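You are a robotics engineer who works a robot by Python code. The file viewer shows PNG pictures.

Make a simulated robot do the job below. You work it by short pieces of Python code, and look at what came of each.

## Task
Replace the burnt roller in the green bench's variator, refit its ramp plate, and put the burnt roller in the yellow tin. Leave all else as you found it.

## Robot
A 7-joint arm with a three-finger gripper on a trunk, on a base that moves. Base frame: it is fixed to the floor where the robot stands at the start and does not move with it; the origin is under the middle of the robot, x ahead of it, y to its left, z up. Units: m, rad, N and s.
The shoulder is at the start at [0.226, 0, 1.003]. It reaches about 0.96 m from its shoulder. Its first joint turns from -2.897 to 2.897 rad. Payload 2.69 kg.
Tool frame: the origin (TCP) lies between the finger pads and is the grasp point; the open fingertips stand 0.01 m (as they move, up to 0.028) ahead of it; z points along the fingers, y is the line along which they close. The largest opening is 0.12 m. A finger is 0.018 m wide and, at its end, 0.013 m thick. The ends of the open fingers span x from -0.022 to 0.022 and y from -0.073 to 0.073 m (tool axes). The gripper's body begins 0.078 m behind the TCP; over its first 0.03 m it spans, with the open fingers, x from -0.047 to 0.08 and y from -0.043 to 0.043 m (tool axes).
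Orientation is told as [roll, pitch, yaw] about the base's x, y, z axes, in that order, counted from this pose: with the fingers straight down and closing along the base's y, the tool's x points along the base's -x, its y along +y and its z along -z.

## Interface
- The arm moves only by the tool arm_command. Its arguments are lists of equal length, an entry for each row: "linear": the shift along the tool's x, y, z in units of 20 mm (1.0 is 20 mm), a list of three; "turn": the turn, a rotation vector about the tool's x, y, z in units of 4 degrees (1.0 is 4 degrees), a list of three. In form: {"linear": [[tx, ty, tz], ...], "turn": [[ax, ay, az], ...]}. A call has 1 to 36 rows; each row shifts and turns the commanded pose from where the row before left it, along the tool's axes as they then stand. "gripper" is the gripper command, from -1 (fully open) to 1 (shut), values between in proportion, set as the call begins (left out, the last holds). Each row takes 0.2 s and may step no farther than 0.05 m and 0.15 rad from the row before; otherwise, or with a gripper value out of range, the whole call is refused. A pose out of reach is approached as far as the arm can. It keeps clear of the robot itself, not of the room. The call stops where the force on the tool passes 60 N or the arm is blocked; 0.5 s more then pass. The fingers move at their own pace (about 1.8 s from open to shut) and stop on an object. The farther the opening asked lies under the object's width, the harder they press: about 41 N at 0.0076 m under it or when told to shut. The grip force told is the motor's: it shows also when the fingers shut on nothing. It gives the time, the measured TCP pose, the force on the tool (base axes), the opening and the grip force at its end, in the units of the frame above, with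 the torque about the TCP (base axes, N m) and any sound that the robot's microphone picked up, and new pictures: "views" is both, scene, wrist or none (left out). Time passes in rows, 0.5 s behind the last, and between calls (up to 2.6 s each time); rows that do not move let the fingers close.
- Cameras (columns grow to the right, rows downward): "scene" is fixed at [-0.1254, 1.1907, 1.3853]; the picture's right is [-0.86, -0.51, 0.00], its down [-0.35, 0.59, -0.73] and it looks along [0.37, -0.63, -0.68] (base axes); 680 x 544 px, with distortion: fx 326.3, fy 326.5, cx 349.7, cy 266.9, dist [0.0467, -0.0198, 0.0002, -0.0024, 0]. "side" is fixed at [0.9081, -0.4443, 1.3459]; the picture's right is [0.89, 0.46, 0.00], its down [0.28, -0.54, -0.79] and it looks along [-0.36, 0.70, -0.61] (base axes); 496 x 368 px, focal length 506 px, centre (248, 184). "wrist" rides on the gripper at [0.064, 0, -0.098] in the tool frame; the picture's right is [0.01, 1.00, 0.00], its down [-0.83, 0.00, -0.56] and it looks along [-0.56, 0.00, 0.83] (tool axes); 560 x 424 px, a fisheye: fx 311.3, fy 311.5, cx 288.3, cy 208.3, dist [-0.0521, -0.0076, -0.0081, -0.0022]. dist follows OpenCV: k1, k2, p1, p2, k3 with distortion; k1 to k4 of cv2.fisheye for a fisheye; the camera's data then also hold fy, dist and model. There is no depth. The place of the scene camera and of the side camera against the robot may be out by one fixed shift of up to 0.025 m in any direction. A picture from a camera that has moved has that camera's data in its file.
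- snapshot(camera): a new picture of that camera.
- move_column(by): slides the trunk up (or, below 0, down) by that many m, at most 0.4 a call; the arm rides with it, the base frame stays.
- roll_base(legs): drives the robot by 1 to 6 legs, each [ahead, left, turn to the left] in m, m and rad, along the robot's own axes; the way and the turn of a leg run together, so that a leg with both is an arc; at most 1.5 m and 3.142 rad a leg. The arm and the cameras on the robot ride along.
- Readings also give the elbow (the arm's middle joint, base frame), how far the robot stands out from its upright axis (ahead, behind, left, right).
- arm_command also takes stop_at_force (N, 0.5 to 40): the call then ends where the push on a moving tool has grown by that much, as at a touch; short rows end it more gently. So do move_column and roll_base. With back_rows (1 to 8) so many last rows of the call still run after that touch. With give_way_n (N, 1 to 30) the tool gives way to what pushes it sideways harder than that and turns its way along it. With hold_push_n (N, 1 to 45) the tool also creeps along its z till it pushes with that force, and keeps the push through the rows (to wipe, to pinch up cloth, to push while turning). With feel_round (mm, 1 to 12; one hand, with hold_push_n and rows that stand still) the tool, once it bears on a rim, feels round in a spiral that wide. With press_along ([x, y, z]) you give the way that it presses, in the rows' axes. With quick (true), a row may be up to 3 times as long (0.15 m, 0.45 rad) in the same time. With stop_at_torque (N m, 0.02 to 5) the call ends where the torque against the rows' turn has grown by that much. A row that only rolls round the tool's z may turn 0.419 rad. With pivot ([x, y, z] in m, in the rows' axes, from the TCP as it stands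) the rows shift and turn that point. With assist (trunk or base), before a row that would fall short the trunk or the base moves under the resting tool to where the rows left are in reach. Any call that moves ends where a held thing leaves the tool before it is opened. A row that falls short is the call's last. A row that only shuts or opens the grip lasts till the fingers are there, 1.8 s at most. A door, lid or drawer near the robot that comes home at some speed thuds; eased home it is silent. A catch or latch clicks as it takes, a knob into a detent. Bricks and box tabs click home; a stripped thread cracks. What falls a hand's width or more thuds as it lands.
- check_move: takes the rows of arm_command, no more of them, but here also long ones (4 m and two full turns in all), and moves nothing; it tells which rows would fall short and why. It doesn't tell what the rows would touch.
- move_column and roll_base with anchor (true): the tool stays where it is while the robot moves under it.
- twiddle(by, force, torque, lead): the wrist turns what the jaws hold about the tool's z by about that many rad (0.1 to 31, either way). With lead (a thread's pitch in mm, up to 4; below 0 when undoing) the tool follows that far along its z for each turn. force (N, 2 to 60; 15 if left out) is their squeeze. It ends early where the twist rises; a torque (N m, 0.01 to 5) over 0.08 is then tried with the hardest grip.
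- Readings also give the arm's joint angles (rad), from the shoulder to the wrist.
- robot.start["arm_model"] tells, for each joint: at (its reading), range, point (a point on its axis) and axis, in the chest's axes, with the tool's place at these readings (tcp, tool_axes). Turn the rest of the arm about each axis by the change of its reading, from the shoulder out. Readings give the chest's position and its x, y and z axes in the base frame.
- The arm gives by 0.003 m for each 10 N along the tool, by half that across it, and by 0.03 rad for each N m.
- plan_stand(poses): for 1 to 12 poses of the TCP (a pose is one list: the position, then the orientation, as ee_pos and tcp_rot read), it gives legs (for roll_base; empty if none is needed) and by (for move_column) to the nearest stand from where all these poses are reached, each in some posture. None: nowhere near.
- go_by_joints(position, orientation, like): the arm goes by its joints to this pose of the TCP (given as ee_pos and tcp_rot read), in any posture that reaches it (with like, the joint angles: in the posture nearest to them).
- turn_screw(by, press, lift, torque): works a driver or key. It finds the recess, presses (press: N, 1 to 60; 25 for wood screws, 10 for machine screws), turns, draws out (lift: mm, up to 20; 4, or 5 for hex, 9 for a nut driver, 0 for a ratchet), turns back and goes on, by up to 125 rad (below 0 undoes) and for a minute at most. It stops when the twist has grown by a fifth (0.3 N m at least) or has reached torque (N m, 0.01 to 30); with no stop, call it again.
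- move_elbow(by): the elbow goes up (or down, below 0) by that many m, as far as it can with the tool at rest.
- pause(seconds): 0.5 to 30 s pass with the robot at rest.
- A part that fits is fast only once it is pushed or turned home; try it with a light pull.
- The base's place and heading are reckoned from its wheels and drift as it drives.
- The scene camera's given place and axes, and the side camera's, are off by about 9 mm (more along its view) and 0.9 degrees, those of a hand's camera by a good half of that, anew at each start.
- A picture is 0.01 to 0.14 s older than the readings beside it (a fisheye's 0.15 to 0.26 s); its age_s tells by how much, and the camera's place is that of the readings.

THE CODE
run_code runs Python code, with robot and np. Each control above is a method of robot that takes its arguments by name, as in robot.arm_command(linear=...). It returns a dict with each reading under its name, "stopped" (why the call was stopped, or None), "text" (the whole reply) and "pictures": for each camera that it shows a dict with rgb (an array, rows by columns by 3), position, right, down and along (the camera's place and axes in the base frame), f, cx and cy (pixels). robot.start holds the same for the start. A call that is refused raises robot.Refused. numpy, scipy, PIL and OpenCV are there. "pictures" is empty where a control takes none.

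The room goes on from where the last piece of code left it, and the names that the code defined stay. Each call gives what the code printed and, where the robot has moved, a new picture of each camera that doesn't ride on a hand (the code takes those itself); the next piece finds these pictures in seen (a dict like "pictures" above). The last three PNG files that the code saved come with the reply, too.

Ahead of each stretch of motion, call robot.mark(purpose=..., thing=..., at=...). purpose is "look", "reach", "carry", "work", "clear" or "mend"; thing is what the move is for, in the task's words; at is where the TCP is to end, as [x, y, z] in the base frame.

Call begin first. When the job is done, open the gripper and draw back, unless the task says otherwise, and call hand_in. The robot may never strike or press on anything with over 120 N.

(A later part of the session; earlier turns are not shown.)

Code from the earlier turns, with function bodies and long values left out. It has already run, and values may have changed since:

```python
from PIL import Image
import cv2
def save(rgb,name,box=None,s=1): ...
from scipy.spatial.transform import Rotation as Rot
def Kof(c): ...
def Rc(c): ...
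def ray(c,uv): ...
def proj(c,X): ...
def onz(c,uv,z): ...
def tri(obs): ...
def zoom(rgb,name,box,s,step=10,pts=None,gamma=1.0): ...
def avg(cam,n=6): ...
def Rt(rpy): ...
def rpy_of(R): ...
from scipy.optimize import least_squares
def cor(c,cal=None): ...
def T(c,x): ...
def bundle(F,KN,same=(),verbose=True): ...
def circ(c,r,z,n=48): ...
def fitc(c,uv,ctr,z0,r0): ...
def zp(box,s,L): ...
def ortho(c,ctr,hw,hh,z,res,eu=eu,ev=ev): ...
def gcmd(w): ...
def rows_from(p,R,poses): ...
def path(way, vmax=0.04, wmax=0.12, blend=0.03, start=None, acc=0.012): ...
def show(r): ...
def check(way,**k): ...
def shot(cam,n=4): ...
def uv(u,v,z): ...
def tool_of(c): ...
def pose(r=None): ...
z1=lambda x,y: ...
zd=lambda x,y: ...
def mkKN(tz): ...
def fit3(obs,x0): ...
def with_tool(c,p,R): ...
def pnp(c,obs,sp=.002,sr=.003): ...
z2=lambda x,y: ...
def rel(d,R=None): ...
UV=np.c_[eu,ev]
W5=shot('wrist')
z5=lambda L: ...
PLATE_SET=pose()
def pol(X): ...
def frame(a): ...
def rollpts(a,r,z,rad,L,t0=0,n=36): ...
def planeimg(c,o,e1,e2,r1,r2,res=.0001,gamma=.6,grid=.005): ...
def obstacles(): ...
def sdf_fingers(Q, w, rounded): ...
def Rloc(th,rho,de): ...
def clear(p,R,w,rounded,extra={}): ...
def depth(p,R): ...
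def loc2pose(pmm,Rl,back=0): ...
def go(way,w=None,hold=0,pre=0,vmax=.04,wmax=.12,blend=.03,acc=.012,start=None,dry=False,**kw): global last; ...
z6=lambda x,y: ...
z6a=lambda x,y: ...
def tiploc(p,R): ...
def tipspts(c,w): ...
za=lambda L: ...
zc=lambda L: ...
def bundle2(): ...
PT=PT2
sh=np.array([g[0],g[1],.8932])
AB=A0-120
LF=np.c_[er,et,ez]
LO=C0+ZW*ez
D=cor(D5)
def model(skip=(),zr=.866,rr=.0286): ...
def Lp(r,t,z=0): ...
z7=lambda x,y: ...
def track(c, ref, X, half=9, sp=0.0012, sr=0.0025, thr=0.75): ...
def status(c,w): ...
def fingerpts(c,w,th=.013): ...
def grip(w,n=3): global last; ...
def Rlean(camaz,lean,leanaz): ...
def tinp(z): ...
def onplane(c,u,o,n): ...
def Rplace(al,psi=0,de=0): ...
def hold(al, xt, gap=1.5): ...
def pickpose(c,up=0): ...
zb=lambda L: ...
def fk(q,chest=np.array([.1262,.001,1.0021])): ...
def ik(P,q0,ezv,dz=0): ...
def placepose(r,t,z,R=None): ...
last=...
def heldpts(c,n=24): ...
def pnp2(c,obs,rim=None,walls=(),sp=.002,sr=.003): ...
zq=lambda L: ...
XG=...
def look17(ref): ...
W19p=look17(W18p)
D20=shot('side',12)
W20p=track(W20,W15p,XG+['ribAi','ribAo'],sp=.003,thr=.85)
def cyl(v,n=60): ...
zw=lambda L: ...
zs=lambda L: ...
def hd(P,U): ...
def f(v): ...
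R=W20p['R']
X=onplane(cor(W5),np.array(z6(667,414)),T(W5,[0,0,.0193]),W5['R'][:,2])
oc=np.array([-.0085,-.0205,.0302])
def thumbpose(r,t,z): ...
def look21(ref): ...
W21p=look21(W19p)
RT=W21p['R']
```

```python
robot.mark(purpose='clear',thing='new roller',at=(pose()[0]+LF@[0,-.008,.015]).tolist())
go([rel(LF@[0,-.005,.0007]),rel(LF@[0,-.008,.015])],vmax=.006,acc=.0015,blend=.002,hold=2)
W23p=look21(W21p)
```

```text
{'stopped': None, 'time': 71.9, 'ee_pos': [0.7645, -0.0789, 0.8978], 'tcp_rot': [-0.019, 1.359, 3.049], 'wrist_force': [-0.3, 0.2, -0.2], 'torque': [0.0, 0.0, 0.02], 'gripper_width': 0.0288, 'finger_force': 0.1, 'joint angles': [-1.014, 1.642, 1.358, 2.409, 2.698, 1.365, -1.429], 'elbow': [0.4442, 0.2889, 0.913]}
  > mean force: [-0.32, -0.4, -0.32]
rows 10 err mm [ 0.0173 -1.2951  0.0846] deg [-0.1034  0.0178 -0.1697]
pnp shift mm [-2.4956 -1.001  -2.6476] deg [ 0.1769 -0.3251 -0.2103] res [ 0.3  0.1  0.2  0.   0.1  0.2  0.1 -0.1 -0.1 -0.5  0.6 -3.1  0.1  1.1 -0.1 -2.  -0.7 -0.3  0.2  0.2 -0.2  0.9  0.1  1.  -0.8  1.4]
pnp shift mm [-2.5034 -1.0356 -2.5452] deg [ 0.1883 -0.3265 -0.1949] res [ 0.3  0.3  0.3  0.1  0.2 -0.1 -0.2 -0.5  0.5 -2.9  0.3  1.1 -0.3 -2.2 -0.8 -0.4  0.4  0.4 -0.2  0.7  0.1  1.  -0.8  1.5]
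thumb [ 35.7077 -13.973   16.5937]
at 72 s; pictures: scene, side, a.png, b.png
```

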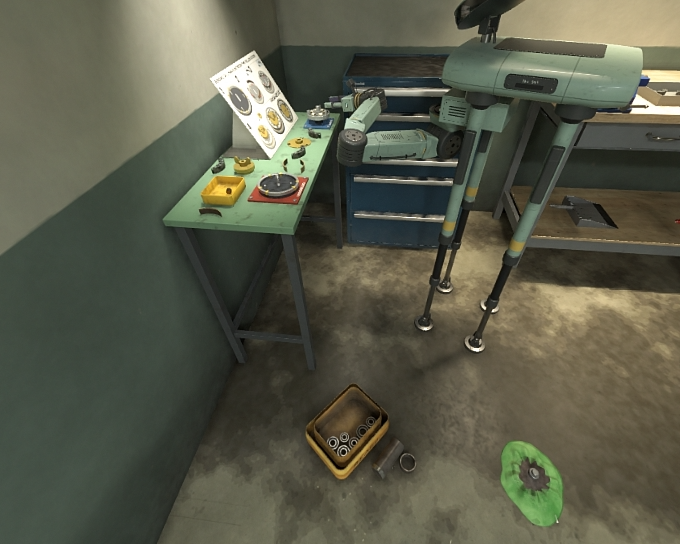

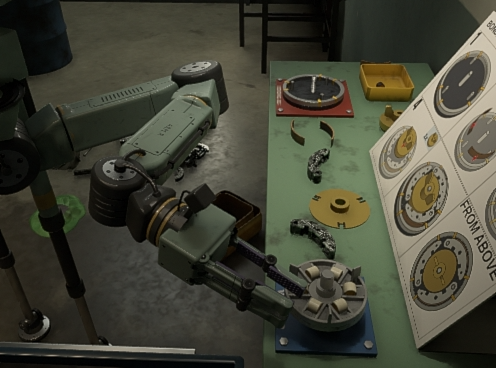

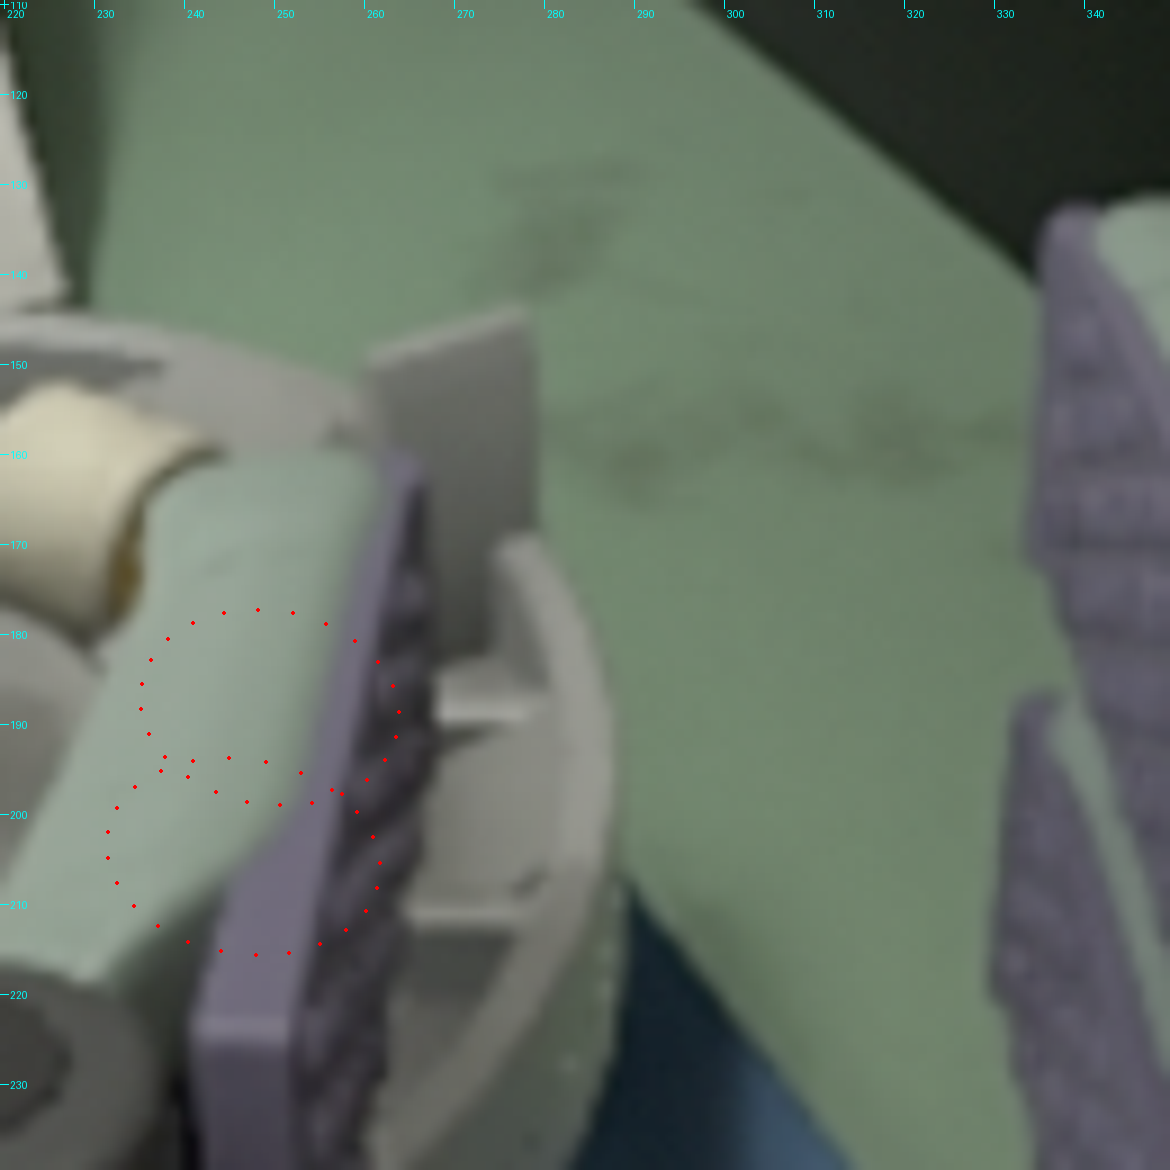

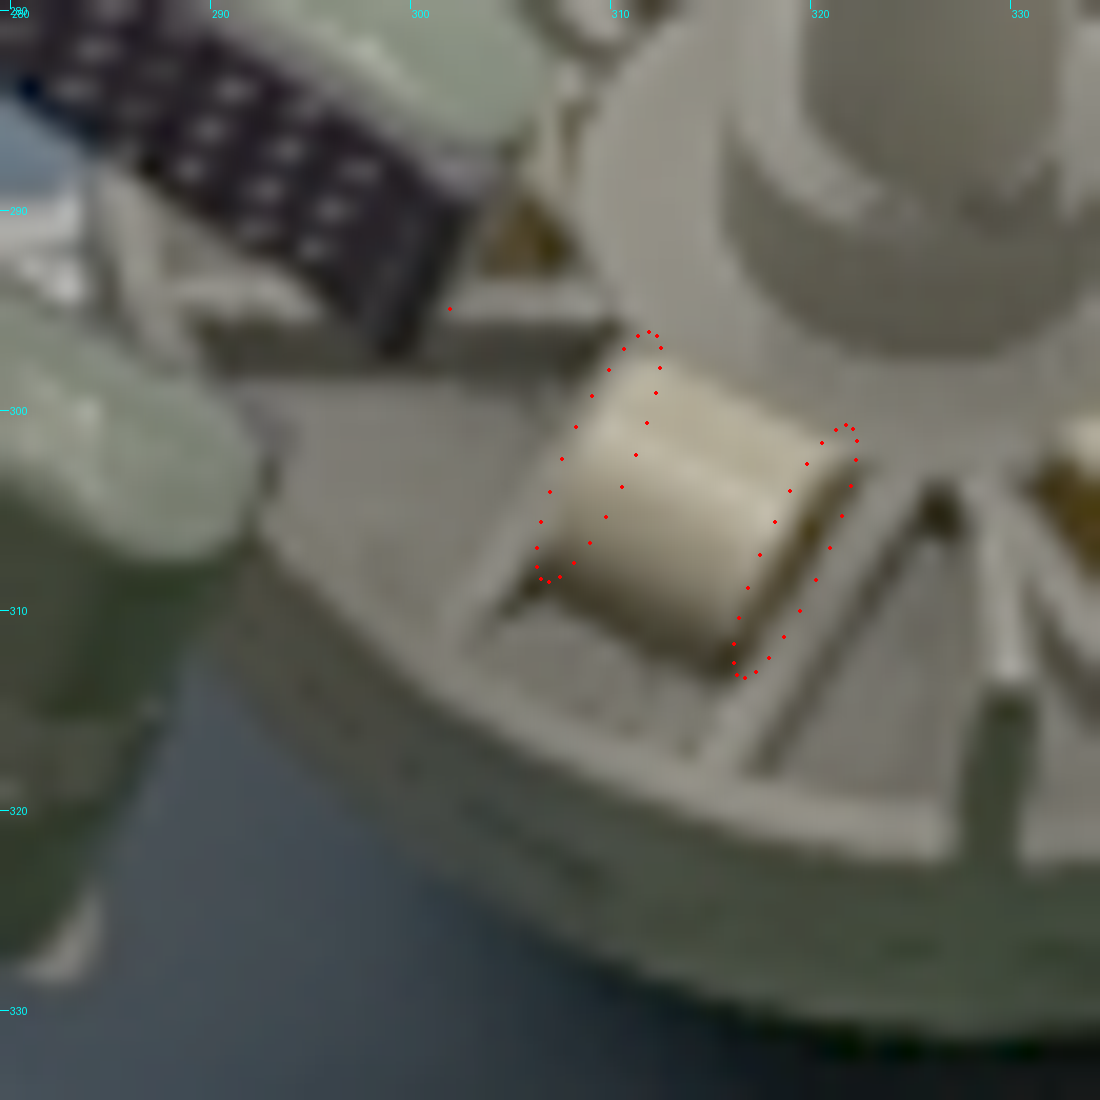

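```python
RB2=Rt([0,0,.424+2*np.pi/3]); PS=(PLATE_SET[0]+np.array([.7617,.1814,.8508]))/2; print(PLATE_SET[0])
D24=shot('side',8); zoom(D24['rgb'],'c.png',(275,245,375,340),10,gamma=.6)
p0,Rn=pose(); rv=Rot.from_matrix(Rn.T@RB2).as_rotvec(); Ri=lambda f:Rn@Rot.from_rotvec(rv*f).as_matrix()
way=[(p0+[-.005,.01,.06],Ri(.1)),(np.r_[PS[:2],.95],Ri(.95)),(np.r_[PS[:2],.882],RB2)]
ps=path(way,.04,.12,.035); L,Tn=rows_from(p0,Rn,ps); t=robot.check_move(linear=L,turn=Tn)['text']; print(len(L),t)
if t.startswith('every'):
    robot.mark(purpose='reach',thing='ramp plate',at=[PS[0],PS[1],.852])
    go(way,w=.046,blend=.035,hold=3)
    W25=shot('wrist');D25=shot('side')
    zoom(W25['rgb'],'a.png',(160,40,440,300),4.5,gamma=.8,pts=proj(cor(W25),np.vstack([circ(PS,.015,.8315),circ(PS,.048,.8215)])))
```

```text
[0.7624 0.1789 0.8504]
17 every row is in reach
{'stopped': None, 'time': 76.0, 'ee_pos': [0.7613, 0.1799, 0.884], 'tcp_rot': [-0.002, 0.003, 2.514], 'wrist_force': [0.1, -0.5, -0.1], 'torque': [-0.01, 0.02, -0.03], 'gripper_width': 0.046, 'finger_force': 0.0, 'joint angles': [-1.023, 1.911, 1.34, 1.306, 1.29, 1.869, 0.264], 'elbow': [0.4324, 0.2725, 1.0014]}
  > mean force: [-0.13, -0.16, -0.27]
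rows 20 err mm [ 0.1372 -0.5826  1.4135] deg [ 0.0863 -0.1584 -0.2902]
at 76 s; pictures: scene, side, c.png, a.png
```

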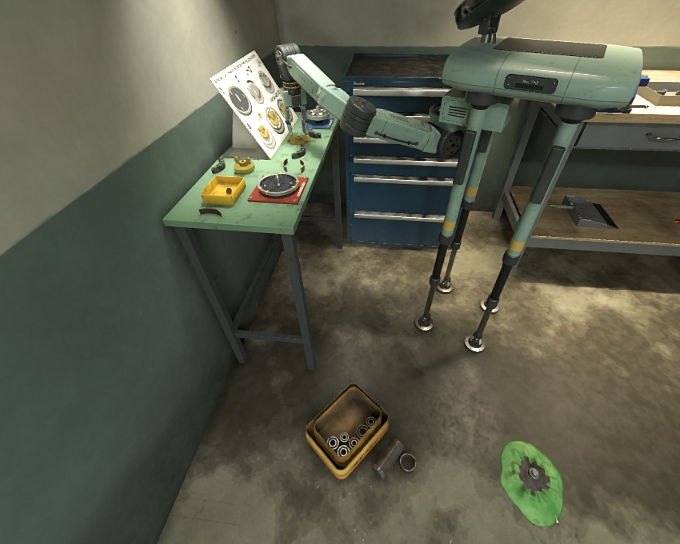

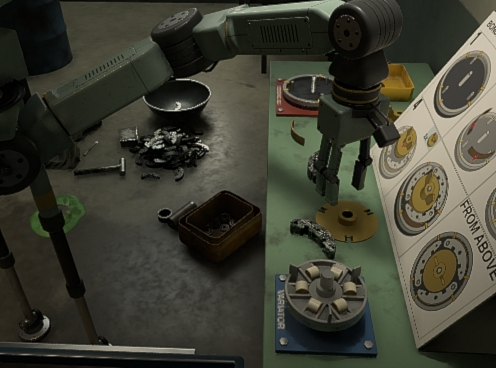

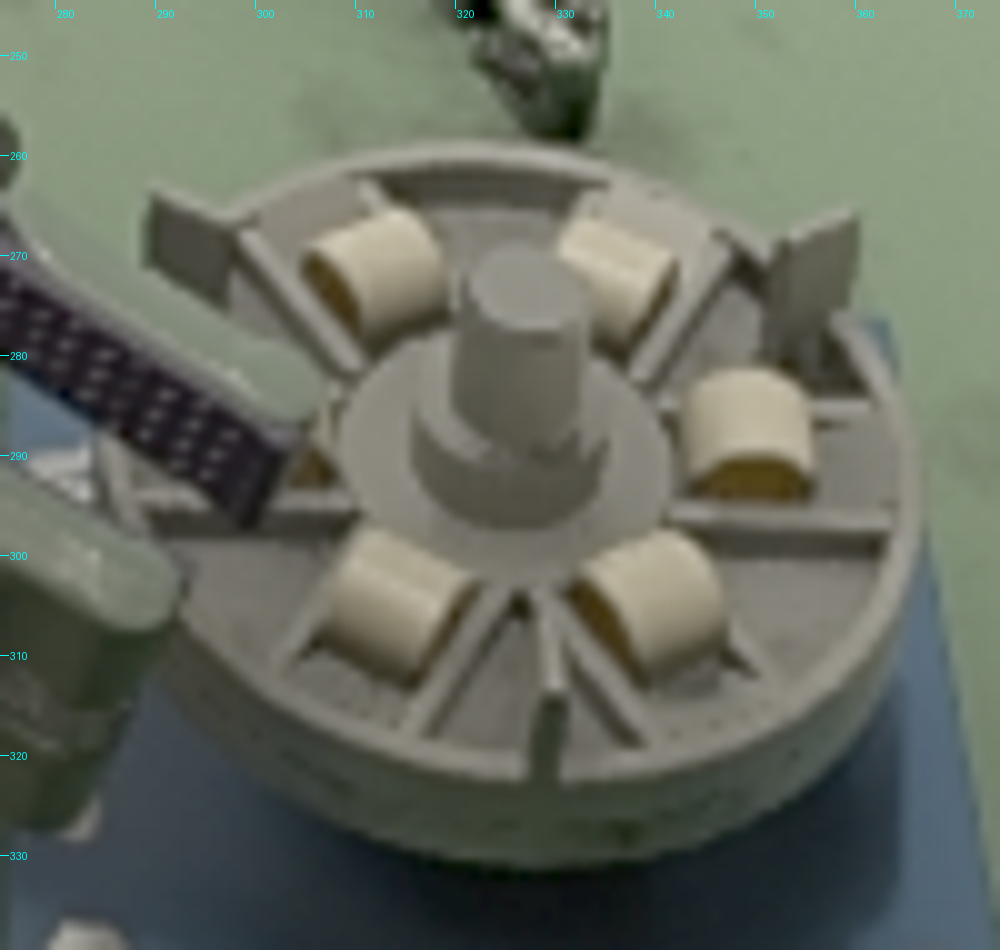

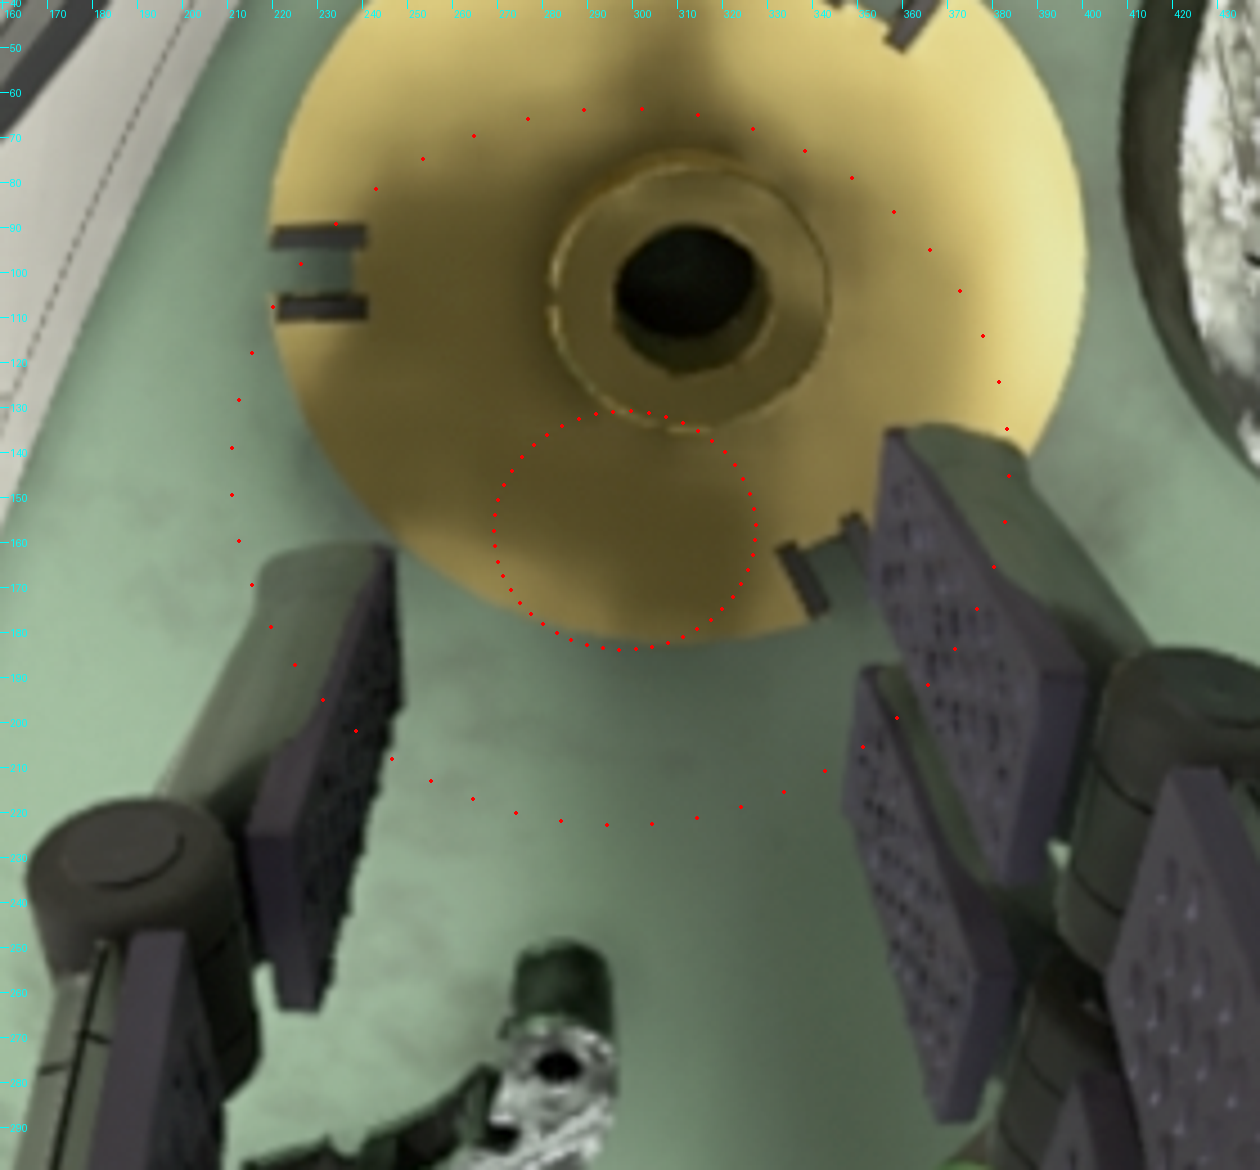

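```python
print(last['text']); print('lowest TCP on the way',min(p[2] for p,R in ps))
W25=shot('wrist',6);D25=shot('side',8);S25=shot('scene',8)
Image.fromarray(np.hstack([cv2.resize((255*(c['rgb'][50:368,250:440]/255.)**.65).astype(np.uint8),None,fx=3.2,fy=3.2,interpolation=cv2.INTER_CUBIC) for c in(D24,D25)])).save('a.png')
zoom(W25['rgb'],'b.png',(0,0,560,424),2.2,step=20,gamma=.8)
zoom(W25['rgb'],'c.png',(205,0,420,200),6,gamma=.8)
```

```text
time: 76.0
ee_pos: [0.7613, 0.1799, 0.884]
tcp_rot: [-0.002, 0.003, 2.514]
wrist_force: [0.1, -0.5, -0.1]
mean force: [-0.13, -0.16, -0.27]
torque: [-0.01, 0.02, -0.03]
gripper_width: 0.046
finger_force: 0.0
joint angles: [-1.023, 1.911, 1.34, 1.306, 1.29, 1.869, 0.264]
elbow: [0.4324, 0.2725, 1.0014]
joints allow a turn about the tool's z of: [2.618, -3.316]
trunk travel left (down, up): [-0.453, 0.16]
robot x, y, heading: [0.0023, 0.0017, 0.002]
stands out: [0.839, 0.306, 0.338, 0.306]
chest position: [0.1262, -0.0001, 0.8757]
chest axes: [[1.0, 0.0, 0.0], [0.0, 1.0, 0.0], [0.0, 0.0, 1.0]]
lowest TCP on the way 0.882
at 76 s; pictures: a.png, b.png, c.png
```

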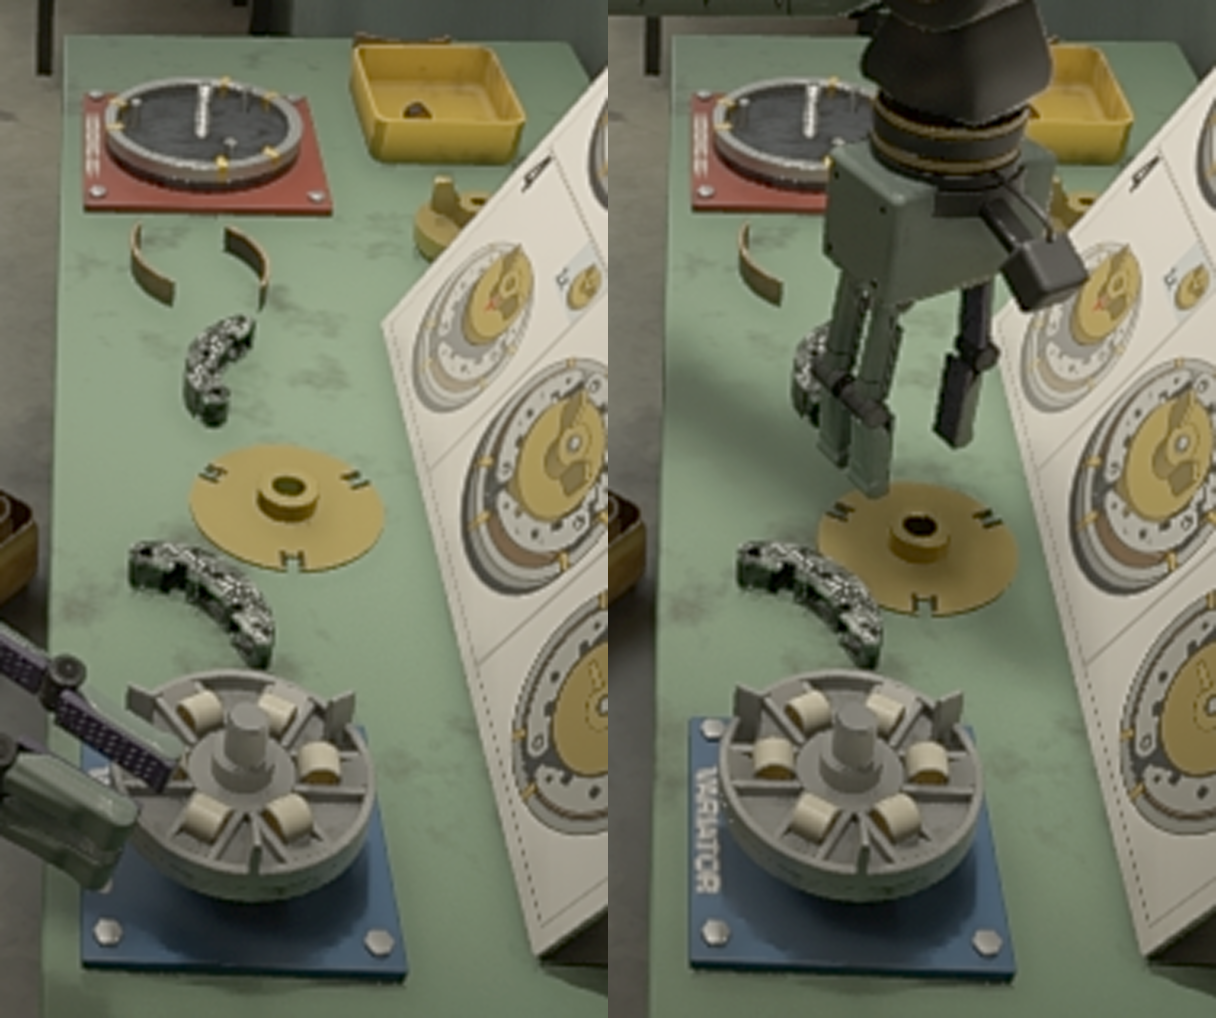

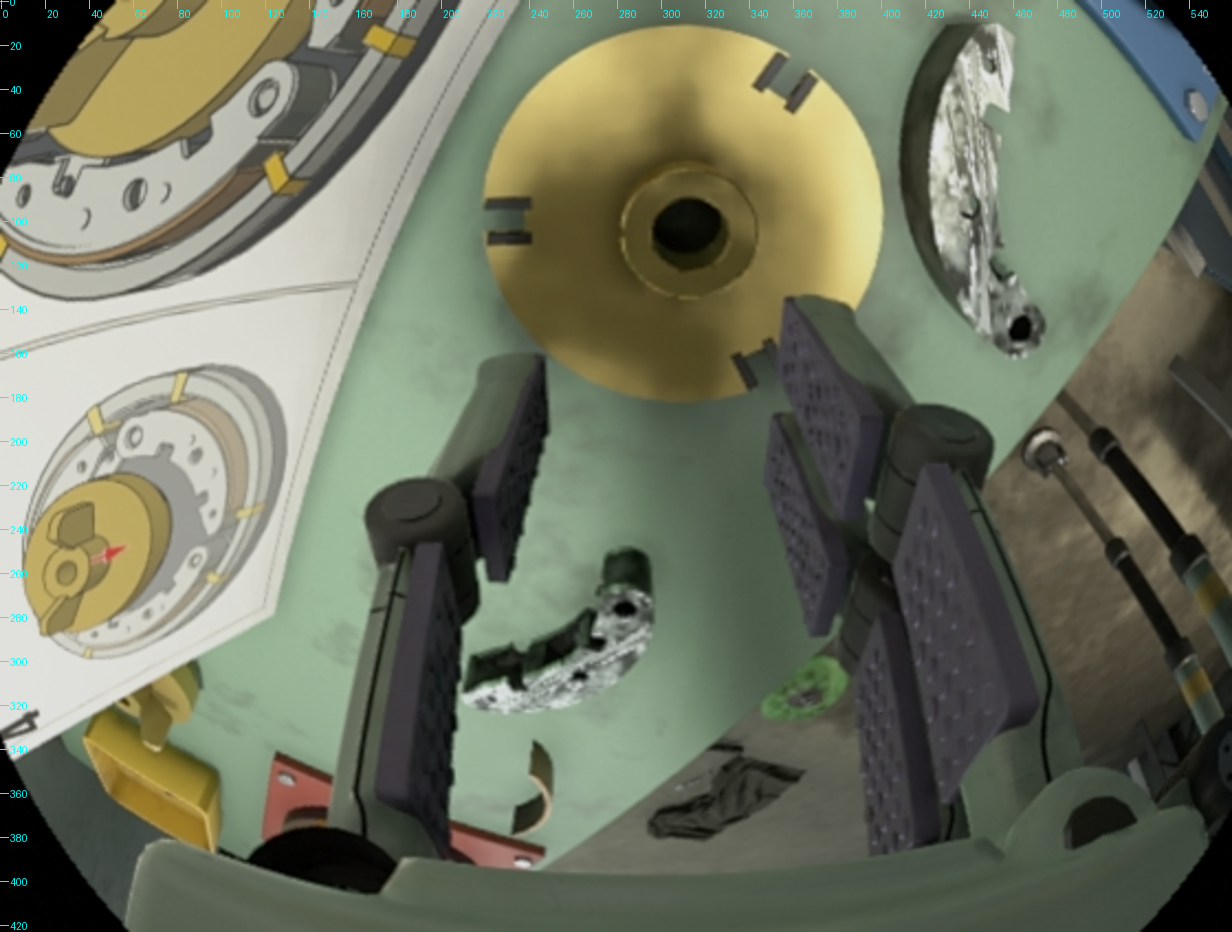

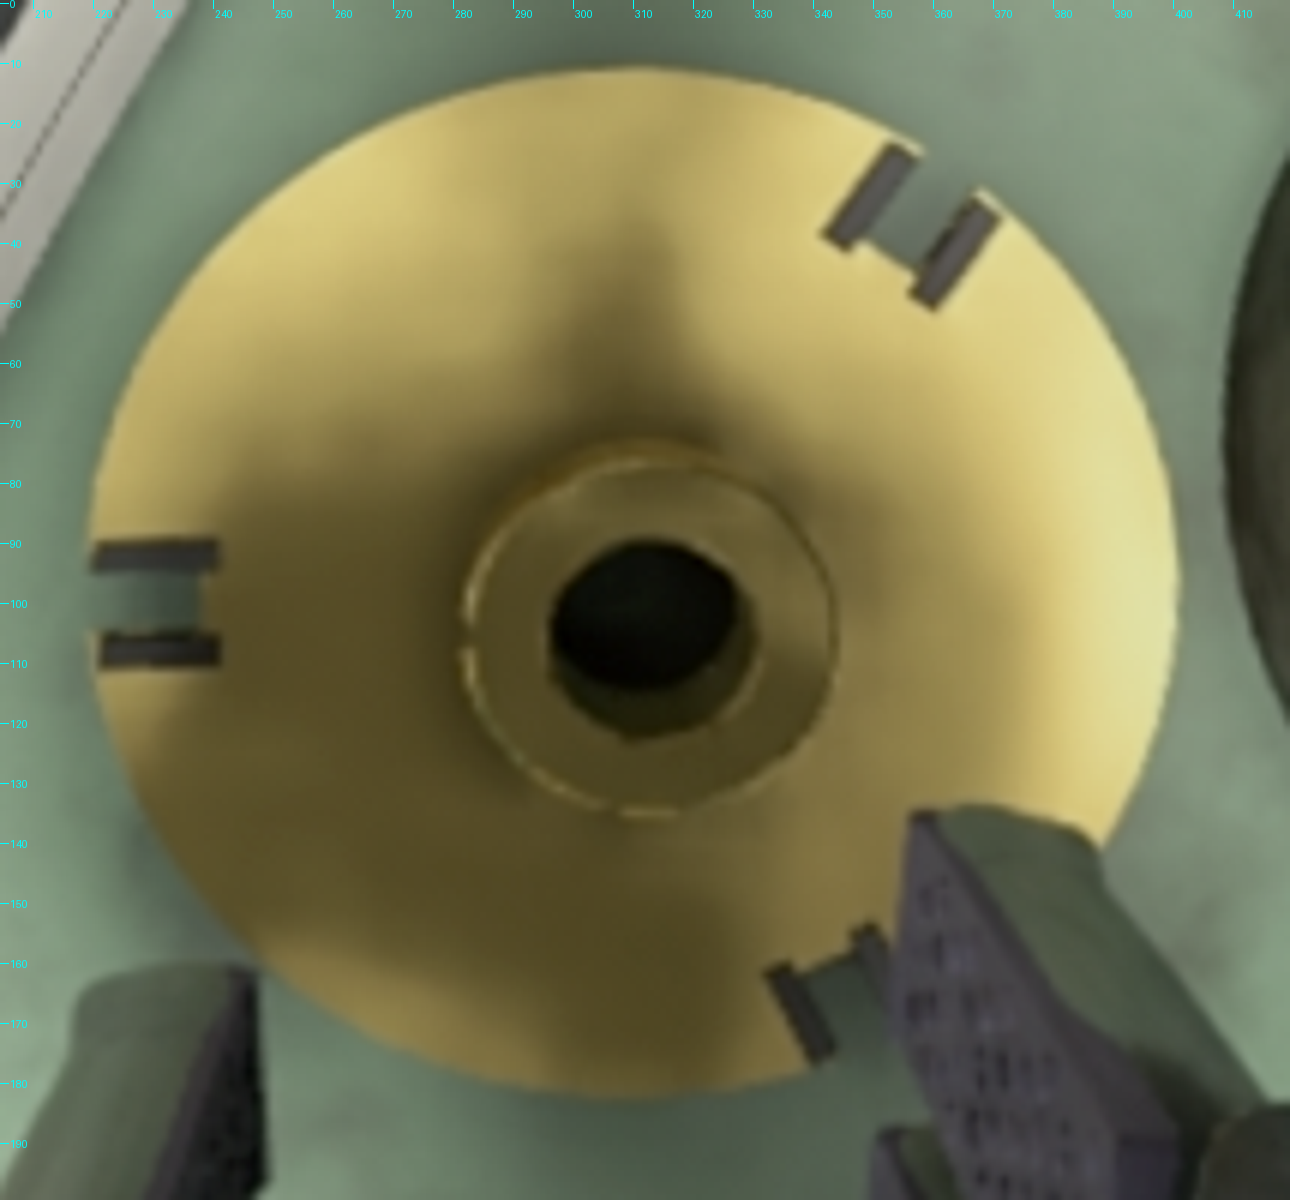

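```python
Wc=cor(W25); ze=lambda L:zp((205,0),6,L)
rimuv=ze([(640,67),(1180,580),(625,1101),(90,510),(300,172),(1080,300),(170,870),(1130,790)]); hubuv=ze([(464,635),(839,635),(650,456),(648,819)])
for z in(.8205,.8215,.8225):
    X=onz(Wc,rimuv,z)[:,:2]; s=least_squares(lambda v:np.linalg.norm(X-v[:2],axis=1)-v[2],[.78,.16,.048]); Hh=onz(Wc,hubuv,z+.01); print(z,s.x,Hh.mean(0),np.linalg.norm(Hh[0]-Hh[1]))
hub=onz(Wc,hubuv,.8315).mean(0); print(hub@UV,W25['p'])
sl=onz(Wc,ze([(203,601),(890,262),(828,966)]),.8215); print(np.degrees(np.arctan2(*(sl-sl.mean(0))[:,1::-1].T)),sl.mean(0))
G2=np.r_[hub[:2],.8525]-RB2@[.0006,.0004,0]
robot.mark(purpose='reach',thing='ramp plate',at=G2.tolist())
go([(G2+[0,0,.02],RB2),(G2,RB2)],start=(W25['p'],W25['R']),vmax=.012,acc=.004,blend=.008,hold=3)
W26=shot('wrist')
zoom(W26['rgb'],'a.png',(160,40,440,300),4.5,gamma=.8,pts=proj(cor(W26),circ(T(W26,[.0006,.0004,.02]),.015,.8315)))
```

```text
0.8205 [0.7809 0.1586 0.0484] [0.7808 0.1584 0.8305] 0.03040318477565871
0.8215 [0.7812 0.1585 0.0481] [0.7811 0.1583 0.8315] 0.030196769911845122
0.8225 [0.7814 0.1584 0.0478] [0.7813 0.1582 0.8325] 0.029990355048031596
[ 0.777  -0.1772] [0.7622 0.1796 0.8834]
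[ 52.3958 -67.2009 172.655 ] [0.7808 0.1582 0.8215]
{'stopped': None, 'time': 78.1, 'ee_pos': [0.7817, 0.1599, 0.8517], 'tcp_rot': [-0.003, 0.001, 2.522], 'wrist_force': [-0.5, 0.7, 0.5], 'torque': [0.01, 0.03, 0.0], 'gripper_width': 0.046, 'finger_force': 0.0, 'joint angles': [-0.969, 1.873, 1.384, 1.306, 1.319, 1.82, 0.222], 'elbow': [0.4478, 0.2605, 0.9895]}
  > mean force: [0.0, 0.13, -0.07]
rows 10 err mm [ 0.8819  0.4311 -0.661 ] deg [-0.0011 -0.0665  0.1946]
at 78 s; pictures: scene, side, a.png
```

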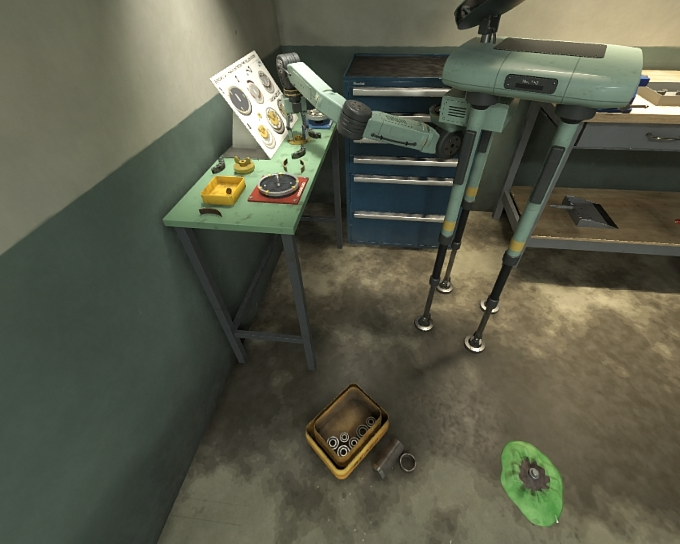

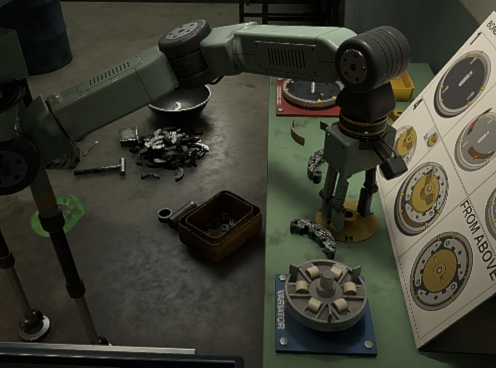

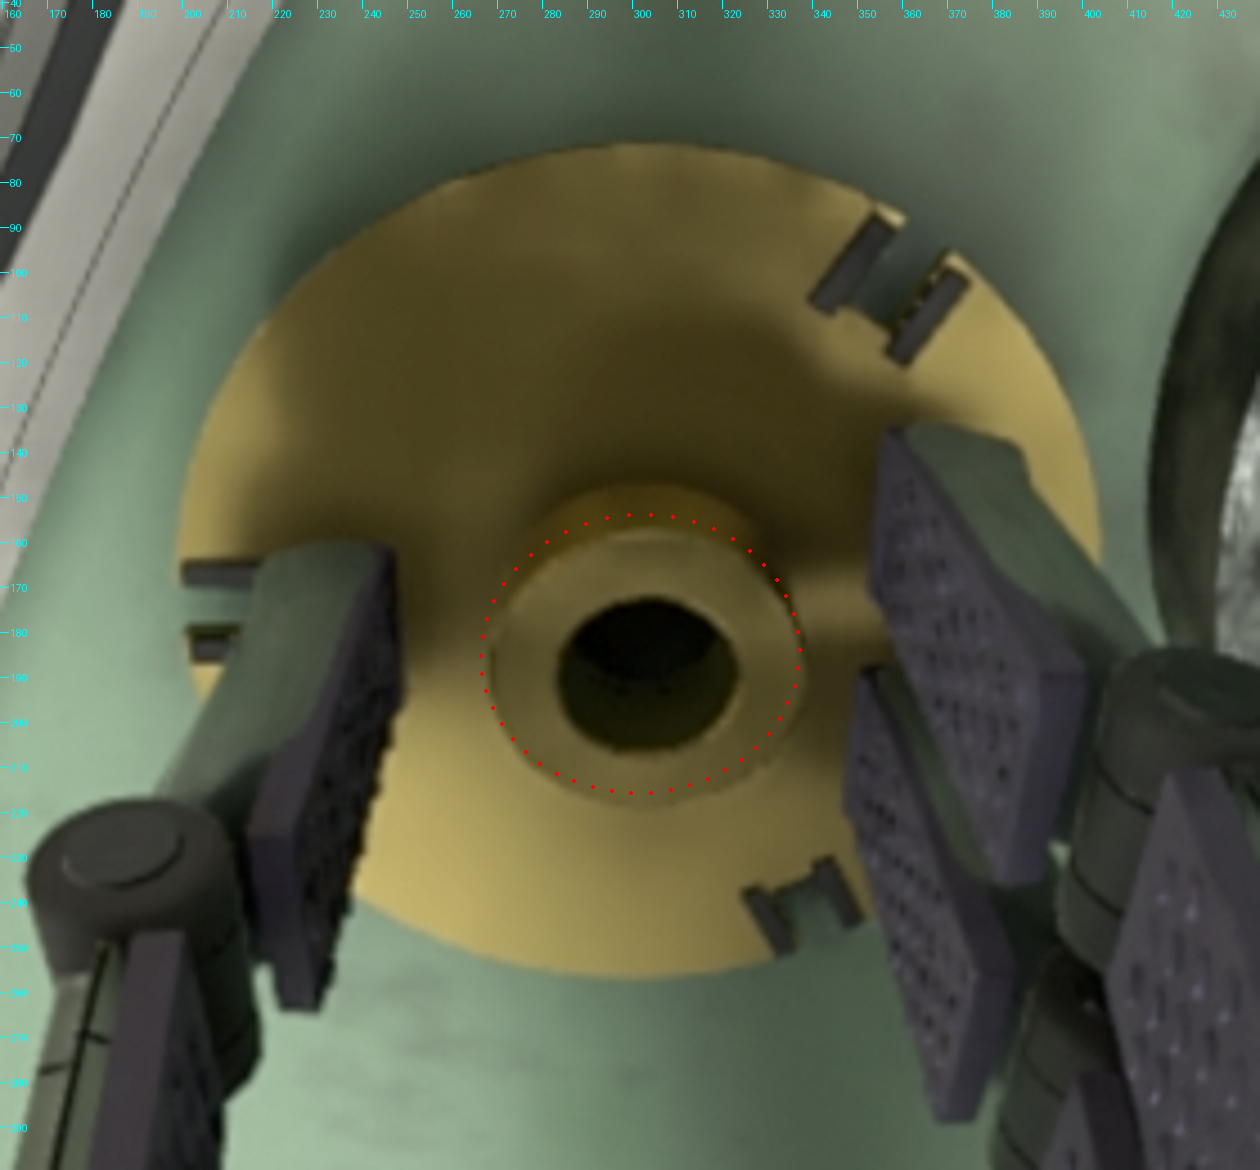

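```python
grip(.022,3)
RB3=Rt([0,0,.424+2*np.pi/3+np.radians(1.4)])
p0,Rn=pose(); tg=np.array([sh[0],sh[1],0])-RB3@[.0004,.0006,0]
if .026<last['gripper_width']<.031:
    robot.mark(purpose='carry',thing='ramp plate',at=(tg+[0,0,.909]).tolist())
    go([(np.r_[p0[:2],.955],Rn),(tg+[0,0,.965],RB3),(tg+[0,0,.935],RB3)],vmax=.035,blend=.03,acc=.008,hold=3)
    W27=shot('wrist');D27=shot('side',8)
    zoom(W27['rgb'],'a.png',(160,10,440,280),4.5,gamma=.8,pts=proj(cor(W27),np.vstack([circ(sh,.05,.8654,90),circ(sh,.007,.8933,24),[PT[k] for k in PT if k.startswith(('rib','blue'))]])))
    zoom(D27['rgb'],'b.png',(270,220,390,340),9,gamma=.6)
    zoom(W27['rgb'],'c.png',(0,0,560,424),2.2,step=20,gamma=.8)
```

```text
{'stopped': None, 'time': 79.5, 'ee_pos': [0.7813, 0.1597, 0.8508], 'tcp_rot': [-0.003, 0.001, 2.522], 'wrist_force': [-0.5, 0.0, -0.3], 'torque': [0.05, -0.06, 0.0], 'gripper_width': 0.0279, 'finger_force': 31.4, 'joint angles': [-0.97, 1.873, 1.384, 1.306, 1.319, 1.82, 0.223], 'elbow': [0.4478, 0.2605, 0.9895]}
  > mean force: [0.3, -0.31, 0.08]
{'stopped': None, 'time': 83.0, 'ee_pos': [0.8073, -0.0267, 0.9344], 'tcp_rot': [-0.002, -0.002, 2.539], 'wrist_force': [0.4, 0.7, -1.9], 'torque': [-0.02, 0.04, 0.01], 'gripper_width': 0.0279, 'finger_force': 31.7, 'joint angles': [-0.56, 2.018, 1.4, 1.086, 1.234, 1.918, -0.023], 'elbow': [0.5167, 0.144, 1.0373]}
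  > mean force: [0.02, 0.24, -1.36]
rows 17 err mm [-2.5695 -1.4718 -1.0123] deg [ 0.0763  0.151  -0.1802]
at 83 s; pictures: scene, side, a.png, b.png, c.png
```

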